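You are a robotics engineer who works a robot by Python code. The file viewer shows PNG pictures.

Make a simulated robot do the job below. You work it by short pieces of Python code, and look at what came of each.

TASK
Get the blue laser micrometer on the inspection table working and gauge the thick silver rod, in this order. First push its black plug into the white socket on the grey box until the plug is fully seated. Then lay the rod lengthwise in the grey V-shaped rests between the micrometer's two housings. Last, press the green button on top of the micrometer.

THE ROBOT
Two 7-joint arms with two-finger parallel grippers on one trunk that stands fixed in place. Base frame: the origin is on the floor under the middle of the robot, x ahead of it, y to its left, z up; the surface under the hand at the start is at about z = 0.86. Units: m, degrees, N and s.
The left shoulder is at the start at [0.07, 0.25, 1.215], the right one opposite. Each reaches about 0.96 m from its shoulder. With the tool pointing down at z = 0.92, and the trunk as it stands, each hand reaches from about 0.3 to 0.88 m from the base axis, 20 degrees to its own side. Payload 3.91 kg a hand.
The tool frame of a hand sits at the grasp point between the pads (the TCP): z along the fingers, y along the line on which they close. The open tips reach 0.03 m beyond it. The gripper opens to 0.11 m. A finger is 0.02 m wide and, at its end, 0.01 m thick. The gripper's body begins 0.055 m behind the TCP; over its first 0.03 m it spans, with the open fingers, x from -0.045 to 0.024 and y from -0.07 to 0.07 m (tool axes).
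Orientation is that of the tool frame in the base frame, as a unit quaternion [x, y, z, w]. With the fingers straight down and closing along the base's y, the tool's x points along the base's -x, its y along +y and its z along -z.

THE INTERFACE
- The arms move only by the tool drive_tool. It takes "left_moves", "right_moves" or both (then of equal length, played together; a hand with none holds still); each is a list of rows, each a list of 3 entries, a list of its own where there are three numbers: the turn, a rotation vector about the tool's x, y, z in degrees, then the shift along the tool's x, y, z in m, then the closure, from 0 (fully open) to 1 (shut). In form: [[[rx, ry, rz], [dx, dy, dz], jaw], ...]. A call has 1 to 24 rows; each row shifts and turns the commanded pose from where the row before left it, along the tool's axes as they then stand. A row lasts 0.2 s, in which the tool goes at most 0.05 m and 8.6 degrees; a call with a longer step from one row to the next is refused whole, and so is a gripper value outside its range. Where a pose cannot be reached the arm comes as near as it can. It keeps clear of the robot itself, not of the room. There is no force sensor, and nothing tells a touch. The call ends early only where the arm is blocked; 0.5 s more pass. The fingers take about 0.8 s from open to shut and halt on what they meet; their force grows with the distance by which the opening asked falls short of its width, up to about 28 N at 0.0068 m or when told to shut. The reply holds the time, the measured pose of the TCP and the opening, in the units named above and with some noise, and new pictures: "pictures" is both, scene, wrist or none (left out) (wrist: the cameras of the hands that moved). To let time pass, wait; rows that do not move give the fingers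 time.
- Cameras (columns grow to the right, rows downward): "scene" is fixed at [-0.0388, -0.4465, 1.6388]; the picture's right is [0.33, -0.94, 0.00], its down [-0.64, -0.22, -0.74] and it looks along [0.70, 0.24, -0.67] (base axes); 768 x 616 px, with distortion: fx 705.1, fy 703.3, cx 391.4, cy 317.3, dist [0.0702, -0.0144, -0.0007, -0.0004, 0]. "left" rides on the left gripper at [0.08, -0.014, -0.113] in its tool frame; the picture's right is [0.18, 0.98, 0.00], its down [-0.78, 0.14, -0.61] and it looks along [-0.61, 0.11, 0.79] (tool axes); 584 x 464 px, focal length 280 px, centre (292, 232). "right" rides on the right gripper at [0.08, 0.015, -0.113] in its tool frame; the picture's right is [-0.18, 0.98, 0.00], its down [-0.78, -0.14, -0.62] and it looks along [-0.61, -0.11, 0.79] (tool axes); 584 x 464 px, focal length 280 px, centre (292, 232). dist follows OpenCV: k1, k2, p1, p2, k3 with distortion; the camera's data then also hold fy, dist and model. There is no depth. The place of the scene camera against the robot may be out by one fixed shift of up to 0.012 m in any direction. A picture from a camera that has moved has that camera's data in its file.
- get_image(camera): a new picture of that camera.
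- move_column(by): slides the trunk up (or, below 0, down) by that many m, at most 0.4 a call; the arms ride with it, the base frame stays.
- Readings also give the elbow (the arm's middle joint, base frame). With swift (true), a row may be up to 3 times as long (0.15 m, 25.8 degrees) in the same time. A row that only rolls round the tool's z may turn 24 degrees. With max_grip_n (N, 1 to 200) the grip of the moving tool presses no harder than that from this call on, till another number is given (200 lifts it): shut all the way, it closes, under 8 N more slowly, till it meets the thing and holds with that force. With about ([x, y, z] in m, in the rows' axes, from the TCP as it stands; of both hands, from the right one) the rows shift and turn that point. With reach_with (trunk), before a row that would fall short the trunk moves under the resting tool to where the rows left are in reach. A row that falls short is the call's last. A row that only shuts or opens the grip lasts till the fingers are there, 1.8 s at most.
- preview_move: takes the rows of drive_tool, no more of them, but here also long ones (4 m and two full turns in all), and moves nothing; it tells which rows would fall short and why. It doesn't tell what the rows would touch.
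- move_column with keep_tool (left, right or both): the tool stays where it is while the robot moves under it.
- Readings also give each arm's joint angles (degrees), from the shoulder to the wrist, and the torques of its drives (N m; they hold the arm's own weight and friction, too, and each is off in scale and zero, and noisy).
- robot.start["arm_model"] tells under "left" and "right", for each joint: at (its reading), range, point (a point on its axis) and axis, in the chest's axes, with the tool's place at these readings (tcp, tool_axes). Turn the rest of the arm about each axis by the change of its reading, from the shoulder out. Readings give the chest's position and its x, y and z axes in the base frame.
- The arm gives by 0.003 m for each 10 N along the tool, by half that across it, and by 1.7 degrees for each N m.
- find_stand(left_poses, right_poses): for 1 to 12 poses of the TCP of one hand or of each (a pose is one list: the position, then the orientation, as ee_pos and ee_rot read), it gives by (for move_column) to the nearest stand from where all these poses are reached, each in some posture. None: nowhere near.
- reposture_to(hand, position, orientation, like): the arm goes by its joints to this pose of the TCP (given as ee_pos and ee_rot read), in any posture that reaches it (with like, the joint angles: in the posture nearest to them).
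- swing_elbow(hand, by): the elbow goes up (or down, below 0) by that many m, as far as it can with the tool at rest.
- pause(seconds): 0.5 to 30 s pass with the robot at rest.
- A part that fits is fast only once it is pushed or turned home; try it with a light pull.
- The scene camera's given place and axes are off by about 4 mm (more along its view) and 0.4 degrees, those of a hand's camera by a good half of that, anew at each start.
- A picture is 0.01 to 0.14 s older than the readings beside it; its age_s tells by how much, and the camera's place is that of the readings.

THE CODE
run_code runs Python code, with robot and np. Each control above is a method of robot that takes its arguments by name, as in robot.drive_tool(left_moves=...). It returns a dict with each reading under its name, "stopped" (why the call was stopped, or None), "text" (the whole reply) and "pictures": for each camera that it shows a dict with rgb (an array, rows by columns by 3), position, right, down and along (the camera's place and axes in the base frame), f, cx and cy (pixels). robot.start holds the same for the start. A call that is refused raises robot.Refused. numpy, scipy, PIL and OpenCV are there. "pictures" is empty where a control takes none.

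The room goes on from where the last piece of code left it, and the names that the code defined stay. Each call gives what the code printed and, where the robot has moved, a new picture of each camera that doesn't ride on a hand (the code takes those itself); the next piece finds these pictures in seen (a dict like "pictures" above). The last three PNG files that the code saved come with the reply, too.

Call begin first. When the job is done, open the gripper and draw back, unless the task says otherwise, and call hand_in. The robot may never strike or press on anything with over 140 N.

Request:
begin()

```text
The code runs in /workdir/runs/start0.
time: 0.0
left_ee_pos: [0.5876, -0.0316, 1.2098]
left_ee_rot: [0.001, 1.0, 0.0, 0.0]
left_width: 0.1097
left_joint angles: [110.0, 11.5, -89.8, 80.8, -71.4, 97.0, -109.5]
left_joint torques: [25.05, -1.09, 9.76, -6.33, -0.11, -0.2, -0.3]
left_elbow: [0.4388, 0.3094, 1.3507]
right_ee_pos: [0.4572, -0.4577, 1.2375]
right_ee_rot: [0.0, 1.0, 0.001, 0.0]
right_width: 0.1097
right_joint angles: [115.3, 76.3, -85.5, 108.4, -74.1, 115.3, -144.1]
right_joint torques: [13.27, -6.98, 7.78, -2.76, -0.15, -0.02, 0.04]
right_elbow: [0.1714, -0.6313, 1.2673]
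trunk travel left (down, up): [-0.65, 0.29]
chest position: [0.0051, -0.0018, 1.2136]
chest axes: [[1.0, 0.0, -0.0036], [0.0, 1.0, 0.0018], [0.0036, -0.0018, 1.0]]
at 0 s; pictures: scene
```

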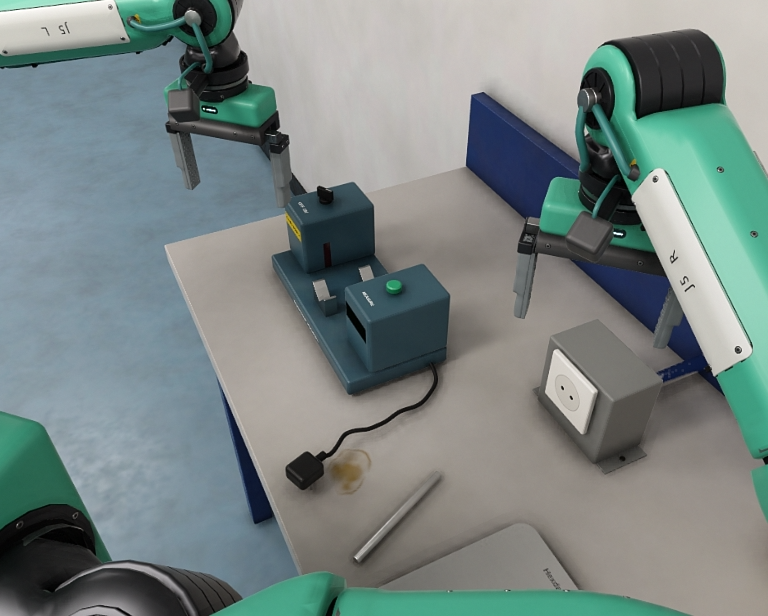

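```python
from PIL import Image
import json
print(robot.start.keys())
print({k:v for k,v in robot.start.items() if k not in('pictures','text')})
for c in ['scene','left','right']:
    r=robot.get_image(camera=c)
    p=r['pictures'][c]
    print(c,{k:v for k,v in p.items() if k!='rgb'})
    Image.fromarray(p['rgb']).resize((p['rgb'].shape[1]*2,p['rgb'].shape[0]*2),Image.LANCZOS).save(c+'.png')
```

```text
dict_keys(['stopped', 'text', 'time', 'left_ee_pos', 'left_ee_rot', 'left_width', 'left_joint angles', 'left_joint torques', 'left_elbow', 'right_ee_pos', 'right_ee_rot', 'right_width', 'right_joint angles', 'right_joint torques', 'right_elbow', 'trunk travel left (down, up)', 'chest position', 'chest axes', 'pictures', 'arm_model'])
{'stopped': None, 'time': 0.0, 'left_ee_pos': [0.5876, -0.0316, 1.2098], 'left_ee_rot': [0.001, 1.0, 0.0, 0.0], 'left_width': 0.1097, 'left_joint angles': [110.0, 11.5, -89.8, 80.8, -71.4, 97.0, -109.5], 'left_joint torques': [25.05, -1.09, 9.76, -6.33, -0.11, -0.2, -0.3], 'left_elbow': [0.4388, 0.3094, 1.3507], 'right_ee_pos': [0.4572, -0.4577, 1.2375], 'right_ee_rot': [0.0, 1.0, 0.001, 0.0], 'right_width': 0.1097, 'right_joint angles': [115.3, 76.3, -85.5, 108.4, -74.1, 115.3, -144.1], 'right_joint torques': [13.27, -6.98, 7.78, -2.76, -0.15, -0.02, 0.04], 'right_elbow': [0.1714, -0.6313, 1.2673], 'trunk travel left (down, up)': [-0.65, 0.29], 'chest position': [0.0051, -0.0018, 1.2136], 'chest axes': [[1.0, 0.0, -0.0036], [0.0, 1.0, 0.0018], [0.0036, -0.0018, 1.0]], 'arm_model': {'left': {'at': [110.01, 11.53, -89.84, 80.79, -71.36, 97.01, -109.54], 'range': [[-66.0, 170.0], [-23.0, 147.0], [-147.0, 147.0], [2.0, 144.0], [-164.0, 164.0], [-115.0, 115.0], [-172.0, 172.0]], 'point': [[0.0656, 0.1765, 0.0003], [0.0656, 0.2521, 0.0001], [0.1759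, 0.2762, 0.0407], [0.4371, 0.3127, 0.1369], [0.4939, 0.2091, 0.1583], [0.5773, -0.0261, 0.1902], [0.5776, -0.0263, 0.1352]], 'axis': [[0.0, -1.0, 0.0018], [-0.3456, 0.0017, 0.9384], [-0.9194, -0.2005, -0.3383], [0.3461, -0.0044, -0.9382], [-0.3314, 0.935, -0.1267], [0.9423, 0.3347, 0.0054], [-0.0067, 0.0026, 1.0]], 'slides': [False, False, False, False, False, False, False], 'tcp': [0.5785, -0.0266, 0.0002], 'tool_axes': [[-1.0, -0.0003, -0.0067], [-0.0003, 1.0, -0.0026], [0.0067, -0.0026, -1.0]]}, 'right': {'at': [115.34, 76.33, -85.45, 108.37, -74.11, 115.35, -144.12], 'range': [[-66.0, 170.0], [-23.0, 147.0], [-147.0, 147.0], [2.0, 144.0], [-164.0, 164.0], [-115.0, 115.0], [-172.0, 172.0]], 'point': [[0.0656, -0.1723, 0.0009], [0.0656, -0.2479, 0.001], [0.0912, -0.3644, 0.0134], [0.1677, -0.6317, 0.0523], [0.2634, -0.5858, 0.1084], [0.447, -0.4523, 0.2169], [0.4473, -0.4525, 0.1619]], 'axis': [[0.0, -1.0, 0.0018], [0.4313, -0.0016, -0.9022], [0.2133, -0.9715, 0.1037], [-0.4995, -0.0172, 0.8662], [0.7297, 0.5306, 0.4313], [-0.5859, 0.8104, -0.0058], [0.0063, -0.0026, -1.0]], 'slides': [False, False, False, False, False, False, False], 'tcp': [0.4482, -0.4528, 0.0269], 'tool_axes': [[-1.0, 0.0002, -0.0063], [0.0002, 1.0, -0.0026], [0.0063, -0.0026, -1.0]]}}}
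scene {'position': array([-0.0388, -0.4465,  1.6388]), 'right': array([ 0.3286, -0.9445,  0.    ]), 'down': array([-0.6362, -0.2214, -0.739 ]), 'along': array([ 0.698 ,  0.2429, -0.6737]), 'f': 705.1, 'cx': 391.4, 'cy': 317.3, 'fy': 703.3, 'dist': array([ 0.0702, -0.0144, -0.0007, -0.0004,  0.    ]), 'model': 'radial', 'age_s': 0.044}
left {'position': array([ 0.5076, -0.0451,  1.3233]), 'right': array([-0.1774,  0.9841,  0.0022]), 'down': array([0.7765, 0.1387, 0.6148]), 'along': array([ 0.6047,  0.1109, -0.7888]), 'f': 279.9, 'cx': 292.0, 'cy': 232.0, 'age_s': 0.034}
right {'position': array([ 0.3773, -0.4423,  1.3499]), 'right': array([1.783e-01, 9.840e-01, 1.000e-04]), 'down': array([ 0.7763, -0.1408,  0.6145]), 'along': array([ 0.6046, -0.1094, -0.7889]), 'f': 279.9, 'cx': 292.0, 'cy': 232.0, 'age_s': 0.05}
at 0 s; pictures: scene.png, left.png, right.png
```

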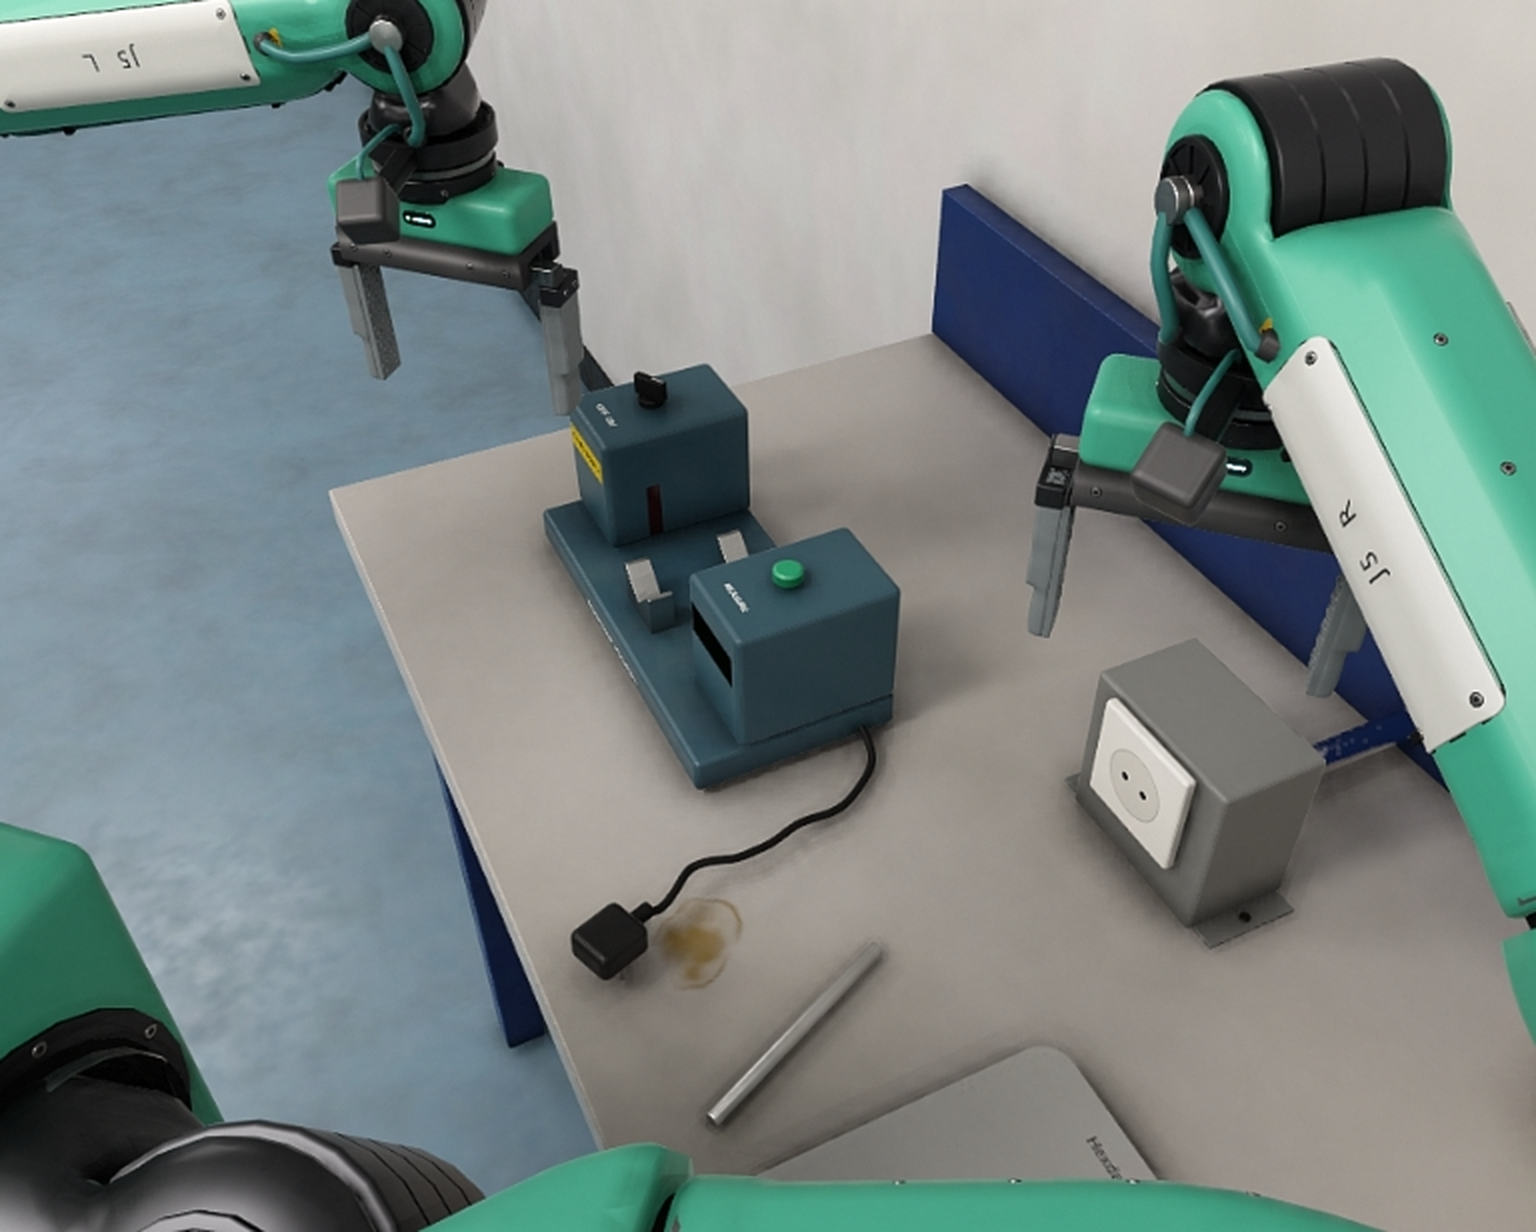

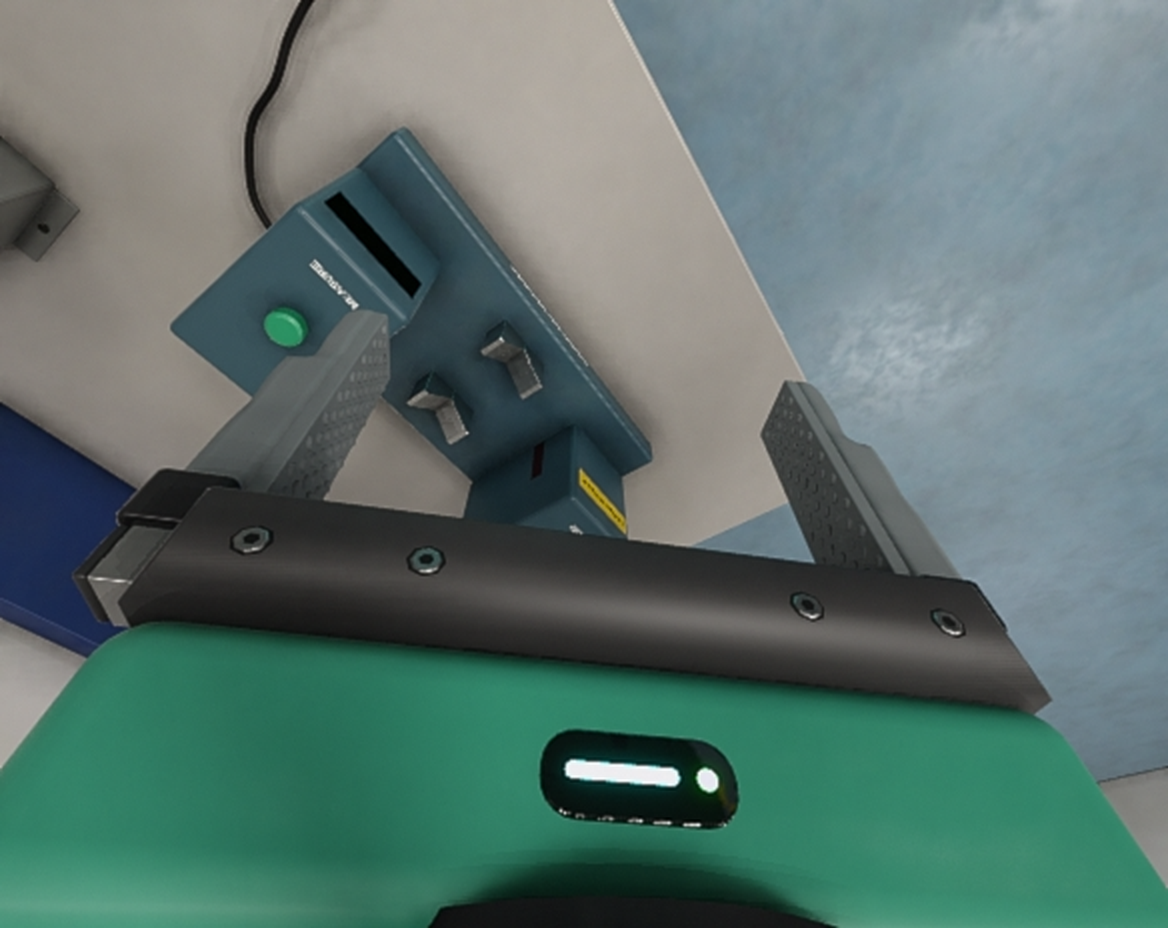

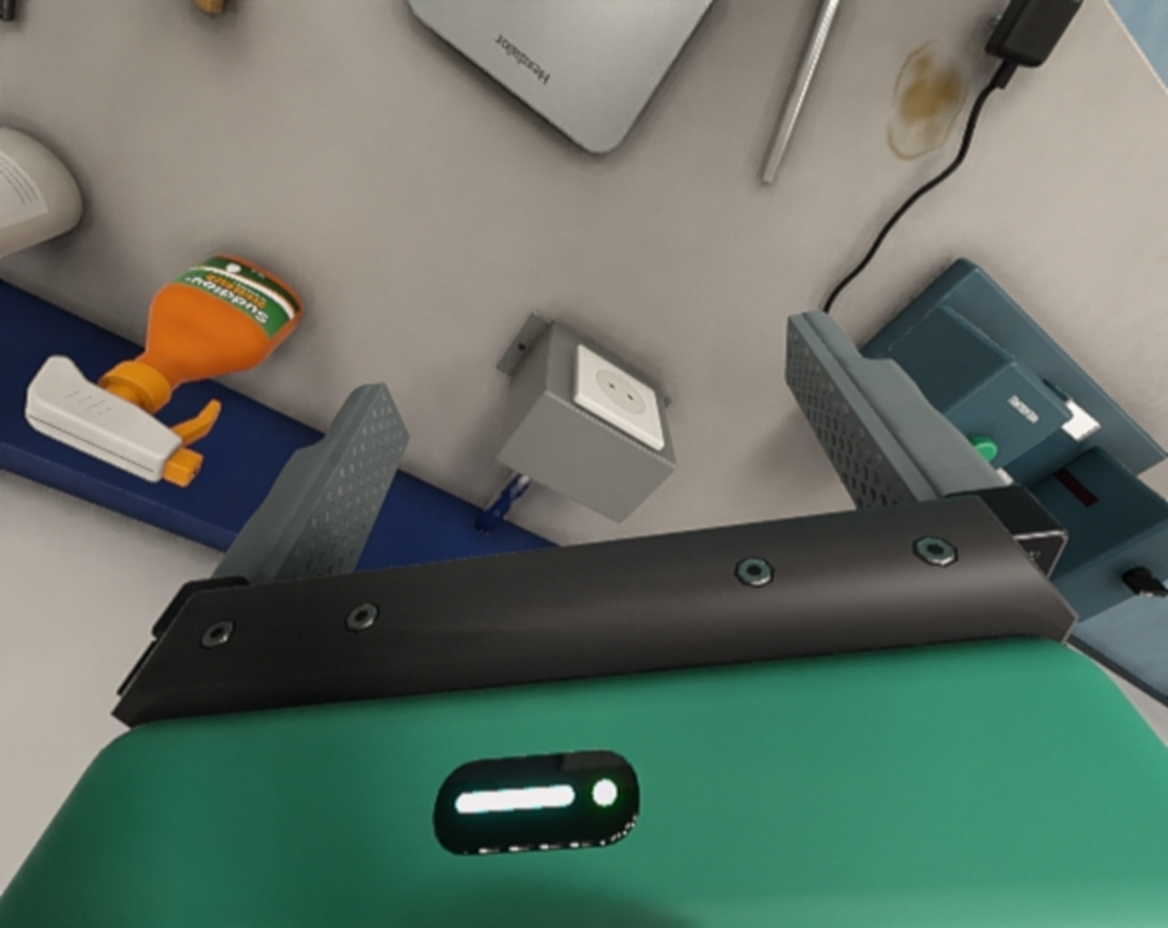

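```python
import cv2
from scipy.spatial.transform import Rotation as Rot
np.set_printoptions(precision=4,suppress=True)
def ray(p,u,v):
    if 'dist' in p and p.get('dist') is not None:
        K=np.array([[p['f'],0,p['cx']],[0,p.get('fy',p['f']),p['cy']],[0,0,1]])
        x,y=cv2.undistortPoints(np.array([[[u,v]]],float),K,np.array(p['dist'],float))[0,0]
    else:
        x=(u-p['cx'])/p['f'];y=(v-p['cy'])/p['f']
    d=x*np.array(p['right'])+y*np.array(p['down'])+np.array(p['along'])
    return np.array(p['position']),d/np.linalg.norm(d)
def onz(p,u,v,z):
    o,d=ray(p,u,v);return o+d*(z-o[2])/d[2]
def proj(p,X):
    X=np.array(X,float)-p['position']
    c=np.array([X@p['right'],X@p['down'],X@p['along']])
    if 'dist' in p and p.get('dist') is not None:
        K=np.array([[p['f'],0,p['cx']],[0,p.get('fy',p['f']),p['cy']],[0,0,1]])
        return cv2.projectPoints(c[None],np.zeros(3),np.zeros(3),K,np.array(p['dist'],float))[0][0,0]
    return np.array([p['cx']+p['f']*c[0]/c[2],p['cy']+p['f']*c[1]/c[2]])
def tri(obs):
    A=np.zeros((3,3));b=np.zeros(3)
    for p,u,v in obs:
        o,d=ray(p,u,v);M=np.eye(3)-np.outer(d,d);A+=M;b+=M@o
    X=np.linalg.solve(A,b)
    return X,[np.round(proj(p,X)-[u,v],1) for p,u,v in obs]
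def crop(p,x0,y0,x1,y1,s,name,grid=0,gamma=1.0):
    a=p['rgb'][y0:y1,x0:x1]
    if gamma!=1: a=(255*(a/255.)**gamma).astype(np.uint8)
    im=cv2.resize(a,None,fx=s,fy=s,interpolation=cv2.INTER_CUBIC)
    if grid:
        for x in range((x0//grid+1)*grid,x1,grid):
            X=int((x-x0+.5)*s);cv2.line(im,(X,0),(X,8),(255,255,0),1);cv2.putText(im,str(x),(X-12,20),0,0.4,(255,255,0),1)
        for y in range((y0//grid+1)*grid,y1,grid):
            Y=int((y-y0+.5)*s);cv2.line(im,(0,Y),(8,Y),(255,255,0),1);cv2.putText(im,str(y),(10,Y+4),0,0.4,(255,255,0),1)
    Image.fromarray(im).save(name)
def snap(c):
    return robot.get_image(camera=c)['pictures'][c]
S0=snap('scene');L0=snap('left');R0=snap('right')
crop(S0,270,420,380,520,8,'a.png',10,0.6)
crop(S0,510,300,680,490,6,'b.png',10)
crop(S0,260,170,470,410,5,'c.png',10)
print('button',tri([(S0,394,287),(L0,142.5,163),(R0,491.5,224)]))
print('hole',tri([(S0,562,388),(R0,315,198.5)]),tri([(S0,571.5,397.5),(R0,306,193)]))
print('rod end',tri([(S0,438,474),(R0,384,89.5)]))
print('base corner',tri([(S0,350,391),(L0,201,65),(R0,482,130)]))
for n,u,v in [('plug',305,470),('rod1',438,474),('rod2',357,558),('tabcorner',165,245),('tabedge',300,574)]:
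    print(n,onz(S0,u,v,0.87))
```

```text
button (array([ 0.6762, -0.1962,  1.0092]), [array([-3.7, -1.9]), array([-1.2, -0.9]), array([-3.8,  0.1])])
hole (array([ 0.6268, -0.4504,  0.9411]), [array([-2. , -0.4]), array([-1.4,  0.2])]) (array([ 0.6133, -0.4641,  0.9419]), [array([-2.3, -0.4]), array([-1.7,  0.4])])
rod end (array([ 0.4926, -0.3222,  0.8714]), [array([-2.5, -1.8]), array([-2.6, -0.3])])
base corner (array([ 0.5851, -0.1604,  0.8739]), [array([-3.7, -1.3]), array([-1.4, -0.2]), array([-2.9,  0.3])])
plug [ 0.4411 -0.1603  0.87  ]
rod1 [ 0.4919 -0.3258  0.87  ]
rod2 [ 0.3486 -0.2691  0.87  ]
tabcorner [0.8068 0.281  0.87  ]
tabedge [ 0.3091 -0.2144  0.87  ]
at 0 s; pictures: a.png, b.png, c.png
```

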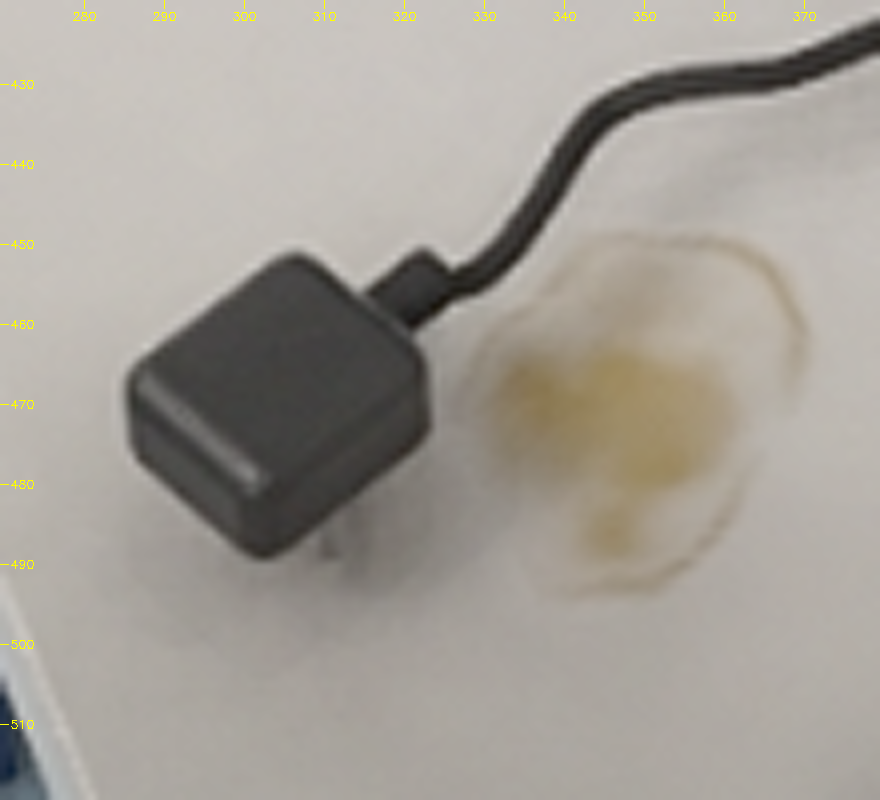

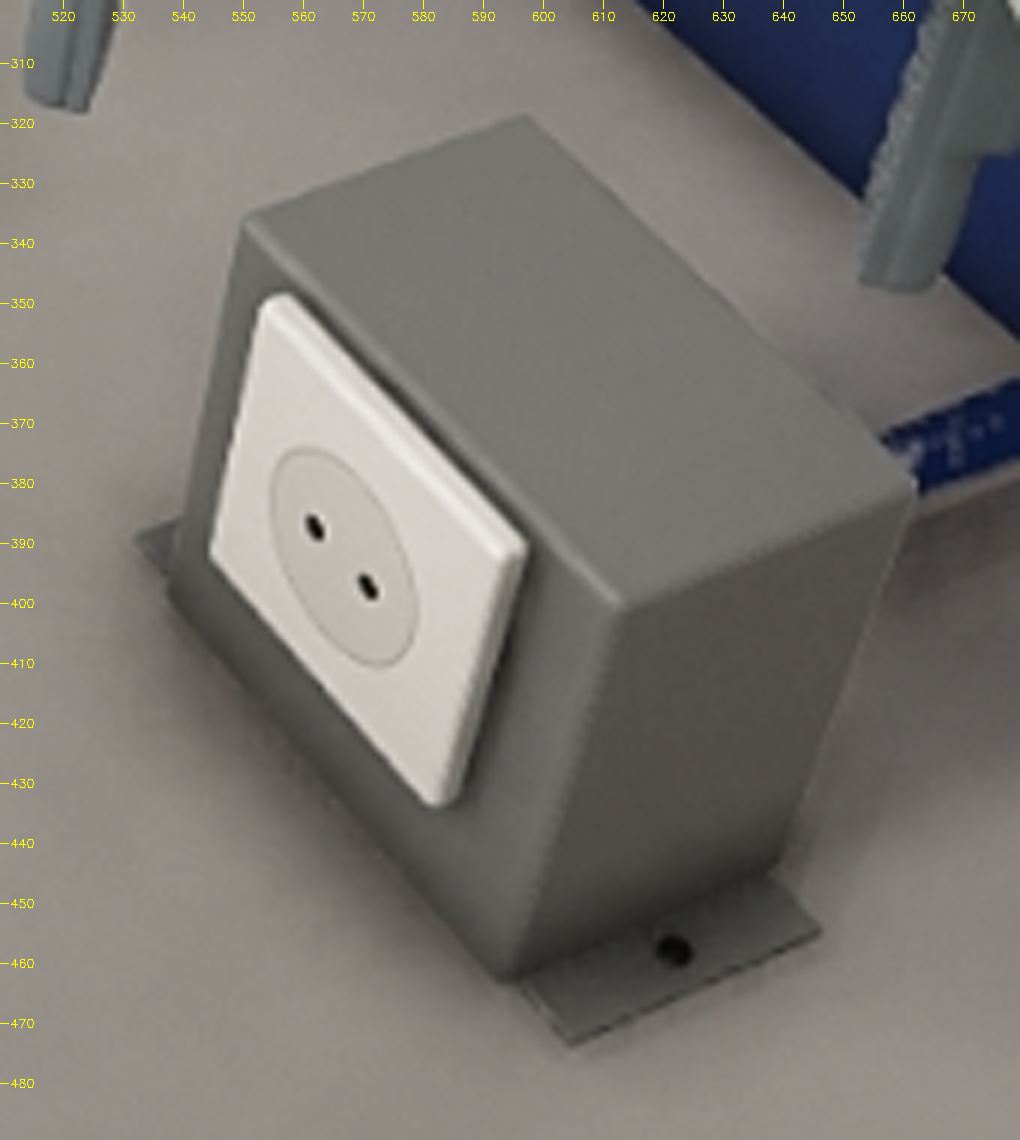

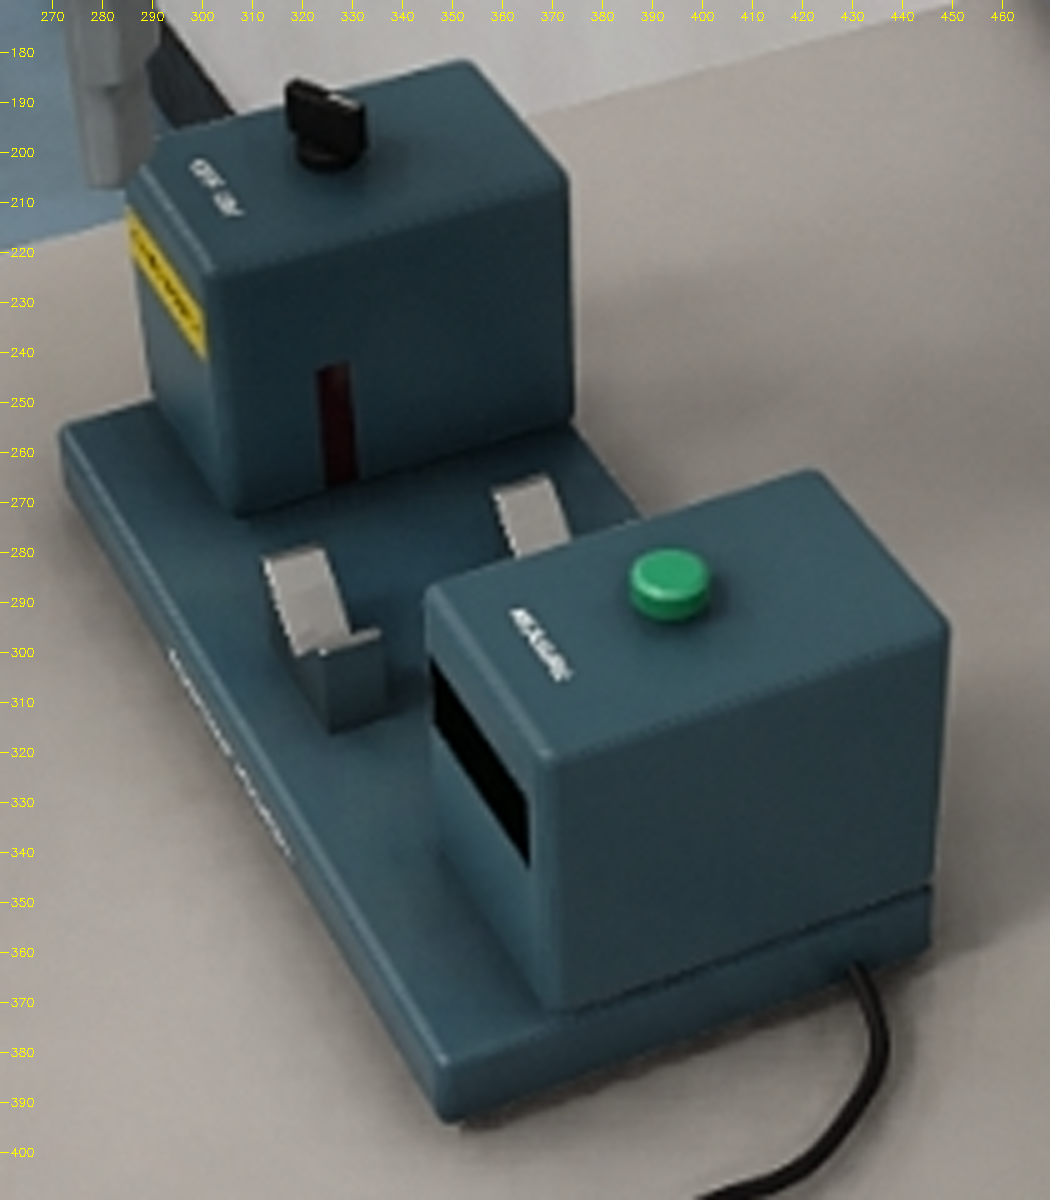

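```python
ST={'last':robot.start}
CMD={}
for h in['left','right']:
    CMD[h]=[np.array(robot.start[h+'_ee_pos']),Rot.from_quat(robot.start[h+'_ee_rot']),0.0]
def meas(h,r=None):
    r=r or ST['last']
    return np.array(r[h+'_ee_pos']),Rot.from_quat(r[h+'_ee_rot'])
def mkrows(p0,R0_,p1,R1,jaw,step=0.04,astep=7.5,minrows=1):
    rv=(R0_.inv()*R1).as_rotvec()
    n=max(minrows,int(np.ceil(np.linalg.norm(p1-p0)/step)),int(np.ceil(np.degrees(np.linalg.norm(rv))/astep)))
    rows=[];R=R0_
    for i in range(n):
        d=R.inv().apply((p1-p0)/n)
        rows.append([list(map(float,np.degrees(rv/n))),list(map(float,d)),float(jaw)])
        R=R*Rot.from_rotvec(rv/n)
    return rows
def report(h,r):
    p,R=meas(h,r);pc,Rc,j=CMD[h]
    print(h,'t',r['time'],'pos',p,'err mm',np.round((p-pc)*1000,1),'rot err',np.round(np.degrees((R*Rc.inv()).as_rotvec()),2),'w',r[h+'_width'],'stop',r['stopped'])
    print('   q',r[h+'_joint angles'],'tau',r[h+'_joint torques'],'elbow',r[h+'_elbow'])
def go(h,p=None,R=None,jaw=None,step=0.04,astep=7.5,minrows=1,quiet=False,**kw):
    p0,R0_,j0=CMD[h]
    p=p0 if p is None else np.array(p,float);R=R0_ if R is None else R;jaw=j0 if jaw is None else jaw
    rows=mkrows(p0,R0_,p,R,jaw,step,astep,minrows)
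    for i in range(0,len(rows),24):
        r=robot.drive_tool(**{h+'_moves':rows[i:i+24]},**kw);ST['last']=r
        if r['stopped']:
            print('STOPPED',r['text'])
            pm,Rm=meas(h,r);CMD[h]=[pm,Rm,jaw];return r
    CMD[h]=[p,R,jaw]
    if not quiet: report(h,r)
    return r
def prev(h,wps):
    p0,R0_,j=CMD[h];rows=[]
    for p,R in wps:
        p=np.array(p,float)
        rows+=mkrows(p0,R0_,p,R,j,0.15,25);p0,R0_=p,R
    r=robot.preview_move(**{h+'_moves':rows});print(r['text']);return r
DOWN=Rot.from_quat([0,1,0,0])
def ori(yaw=0,pitch=0,roll=0):
    # yaw about base z; pitch>0 tilts fingers forward (toward the heading); roll about the tool z
    return Rot.from_euler('z',yaw,degrees=True)*Rot.from_euler('y',-pitch,degrees=True)*DOWN*Rot.from_euler('z',roll,degrees=True)
print(ori(0,90).as_matrix())
prev('right',[([0.40,-0.2,1.1],ori(0)),([0.42,-0.17,0.98],ori(0))])
```

```text
[[-0.  0.  1.]
 [ 0.  1.  0.]
 [-1.  0. -0.]]
every row is in reach
at 0 s; pictures: scene
```

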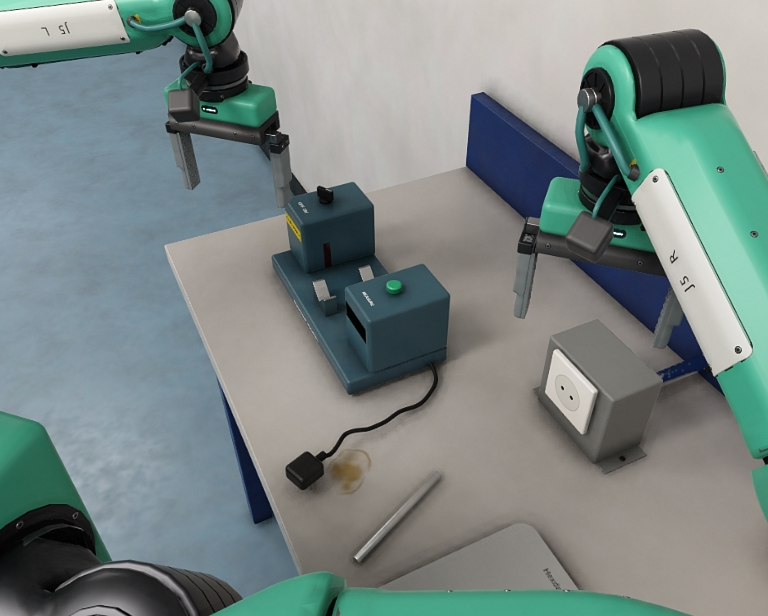

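```python
go('right',[0.40,-0.2,1.1],ori(0))
R1=snap('right')
go('right',[0.42,-0.17,0.99],ori(0))
R2=snap('right')
crop(R1,0,0,584,464,2,'a.png',20)
crop(R2,0,0,584,464,2,'b.png',20)
```

```text
right t 2.8 pos [ 0.3998 -0.1963  1.0996] err mm [-0.2  3.7 -0.4] rot err [0.11 0.   0.  ] w 0.1097 stop None
   q [104.8, 53.1, -91.7, 134.0, -76.7, 91.0, -99.0] tau [17.51, -2.2, 7.15, -3.09, -0.07, 0.05, 0.01] elbow [0.3176, -0.5591, 1.2827]
right t 4.0 pos [ 0.4196 -0.169   0.9899] err mm [-0.4  1.  -0.1] rot err [0.11 0.   0.  ] w 0.1097 stop None
   q [93.1, 47.2, -99.7, 131.1, -93.5, 83.0, -96.1] tau [19.4, 0.37, 7.71, -0.19, -0.13, -0.09, -0.01] elbow [0.3571, -0.5289, 1.2268]
at 4 s; pictures: scene, a.png, b.png
```

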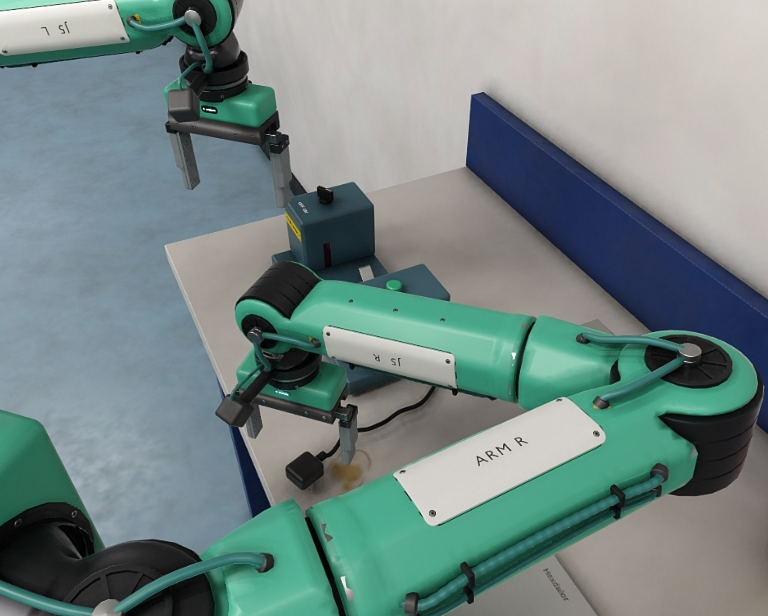

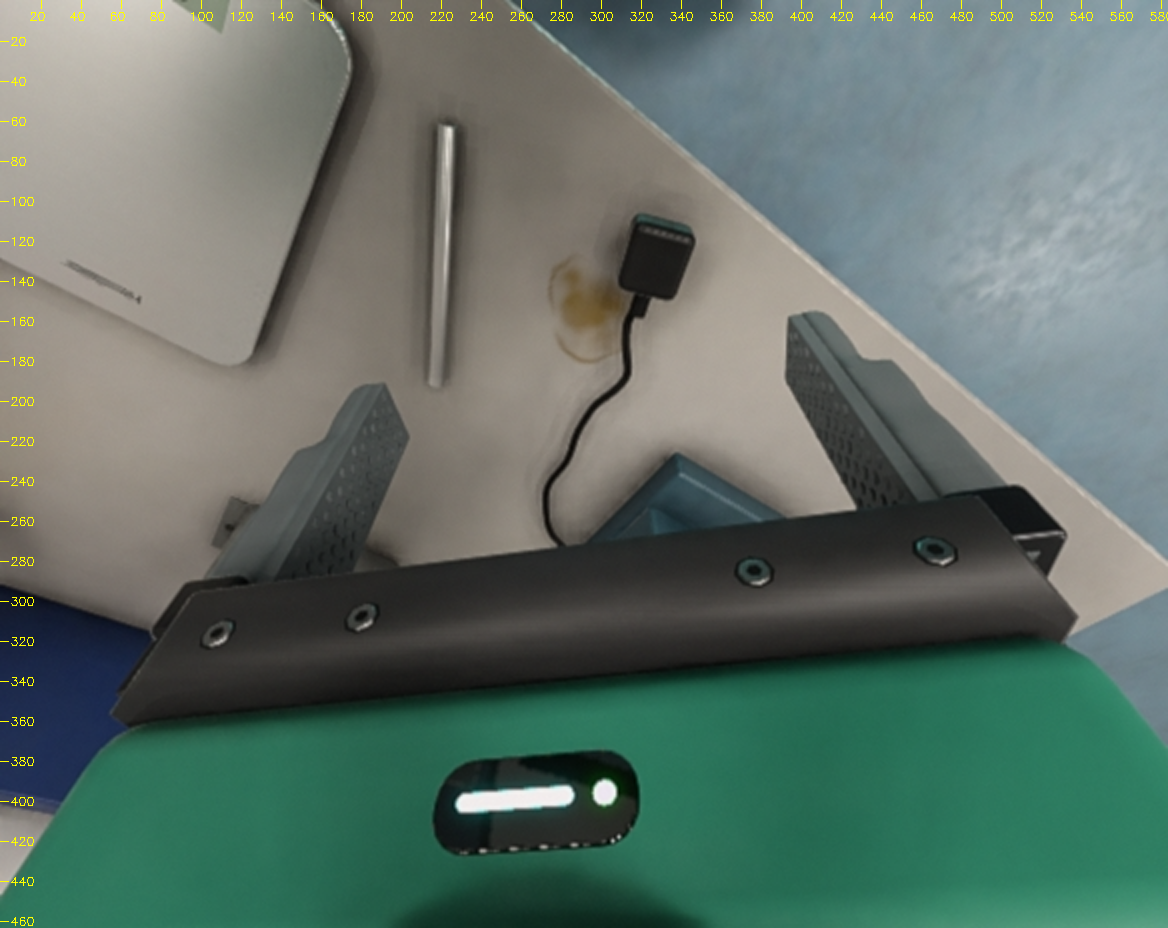

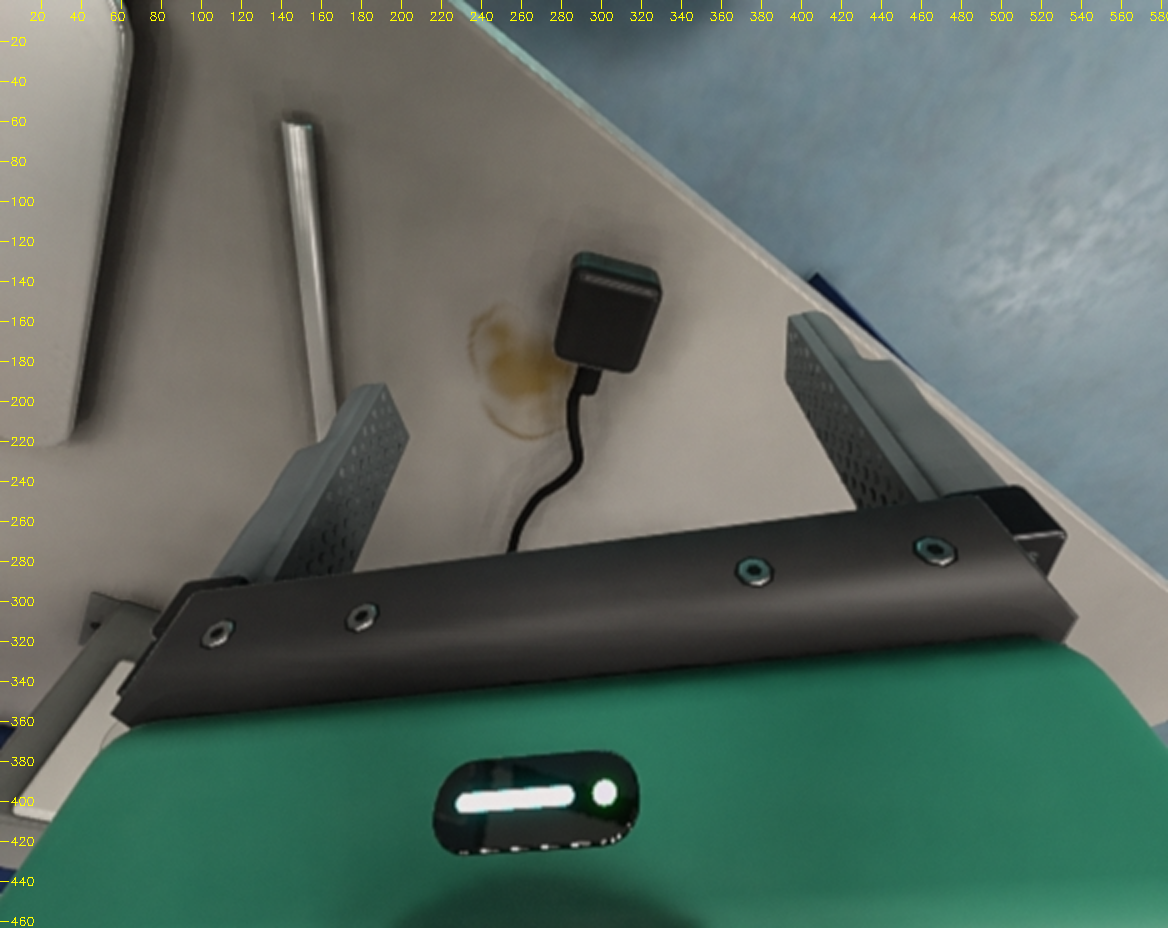

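```python
prev('right',[([0.44,-0.22,1.05],ori(-10,10)),([0.52,-0.36,1.02],ori(-45,40))])
prev('left',[([0.45,0.05,1.15],ori(-20,20)),([0.40,-0.05,1.0],ori(-70,50)),([0.40,-0.1,0.93],ori(-70,55))])
```

```text
every row is in reach
every row is in reach
at 4 s; pictures: scene
```

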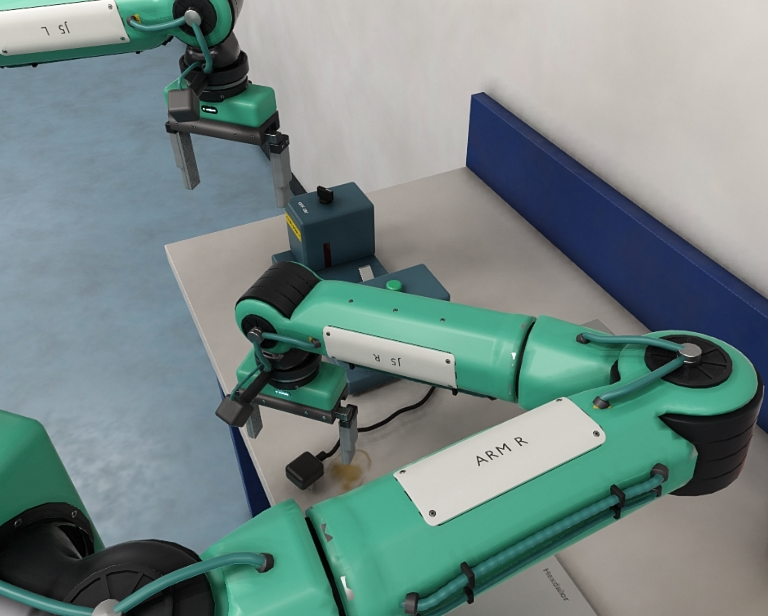

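```python
go('right',[0.44,-0.22,1.05],ori(-10,10))
go('right',[0.52,-0.36,1.02],ori(-45,40))
robot.pause(seconds=0.5)
R3=snap('right')
crop(R3,0,0,584,464,2,'a.png',20)
```

```text
right t 5.7 pos [ 0.4375 -0.2163  1.0501] err mm [-2.5  3.7  0.1] rot err [-0.05  0.22  0.21] w 0.1097 stop None
   q [101.0, 55.6, -97.4, 134.8, -94.5, 86.7, -91.0] tau [16.71, -1.12, 7.21, -1.44, -0.38, -0.09, 0.05] elbow [0.3077, -0.5686, 1.2574]
right t 8.1 pos [ 0.5207 -0.3581  1.0204] err mm [0.7 1.9 0.4] rot err [-0.1   0.03 -0.09] w 0.1097 stop None
   q [98.7, 62.7, -107.4, 130.1, -130.3, 96.3, -66.6] tau [17.09, -2.0, 7.91, -0.61, -0.66, 0.2, 0.0] elbow [0.2683, -0.5959, 1.2338]
at 9 s; pictures: scene, a.png
```

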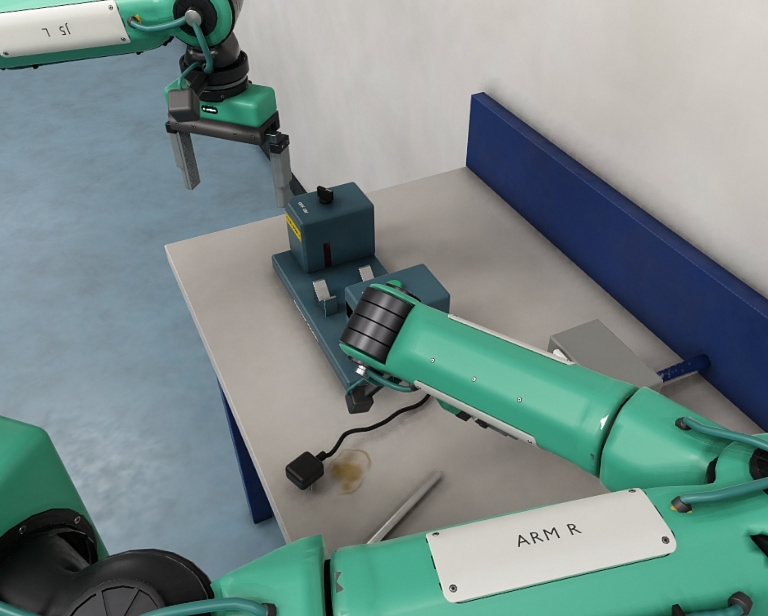

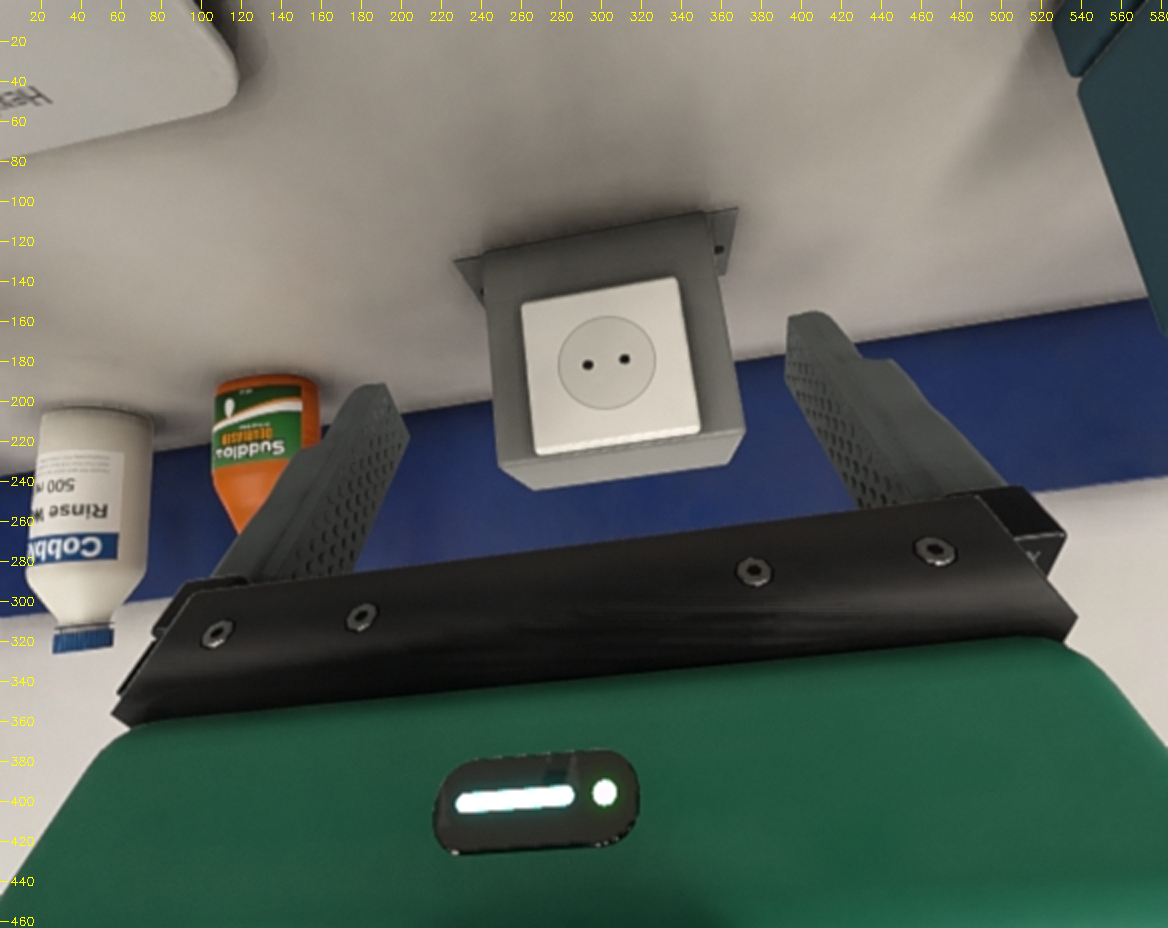

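```python
V={}
def view(h,name,wait=0.6):
    robot.pause(seconds=wait)
    r=robot.get_image(camera=h);p=r['pictures'][h]
    rr=r if h+'_ee_pos' in r else ST['last']
    p['hp'],p['hR']=meas(h,rr);p['hand']=h;p['cmd']=list(CMD[h]);V[name]=p
    return p
r=robot.get_image(camera='right');print(r.keys())
view('right','s0')
go('right',[0.565,-0.402,0.98],ori(-45,48));view('right','s1')
go('right',[0.54,-0.43,0.99],ori(-20,45));view('right','s2')
go('right',[0.58,-0.39,0.99],ori(-65,45));view('right','s3')
for n,f in zip(['s1','s2','s3'],'abc'): crop(V[n],140,20,460,300,3,f+'.png',20)
```

```text
dict_keys(['stopped', 'text', 'taken', 'pictures'])
right t 10.1 pos [ 0.5634 -0.3999  0.9804] err mm [-1.6  2.1  0.4] rot err [ 0.11  0.32 -0.06] w 0.1097 stop None
   q [94.0, 63.0, -111.6, 122.7, -144.1, 90.4, -67.8] tau [17.3, -0.7, 7.95, 0.32, -0.9, 0.31, 0.08] elbow [0.2691, -0.5995, 1.2149]
right t 11.9 pos [ 0.5385 -0.4281  0.9907] err mm [-1.5  1.9  0.7] rot err [-0.08 -0.25 -0.08] w 0.1097 stop None
   q [97.0, 79.8, -112.4, 128.4, -145.3, 66.4, -95.3] tau [12.14, -1.88, 8.09, 0.43, -0.88, -0.14, 0.07] elbow [0.1621, -0.639, 1.2136]
right t 14.3 pos [ 0.5793 -0.3874  0.9896] err mm [-0.7  2.6 -0.4] rot err [-0.01  0.04 -0.37] w 0.1097 stop None
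   q [93.2, 54.2, -107.5, 113.5, -131.0, 102.3, -54.4] tau [20.25, -0.37, 8.6, -0.16, -0.77, 0.29, 0.01] elbow [0.3153, -0.5635, 1.2198]
at 15 s; pictures: scene, a.png, b.png, c.png
```

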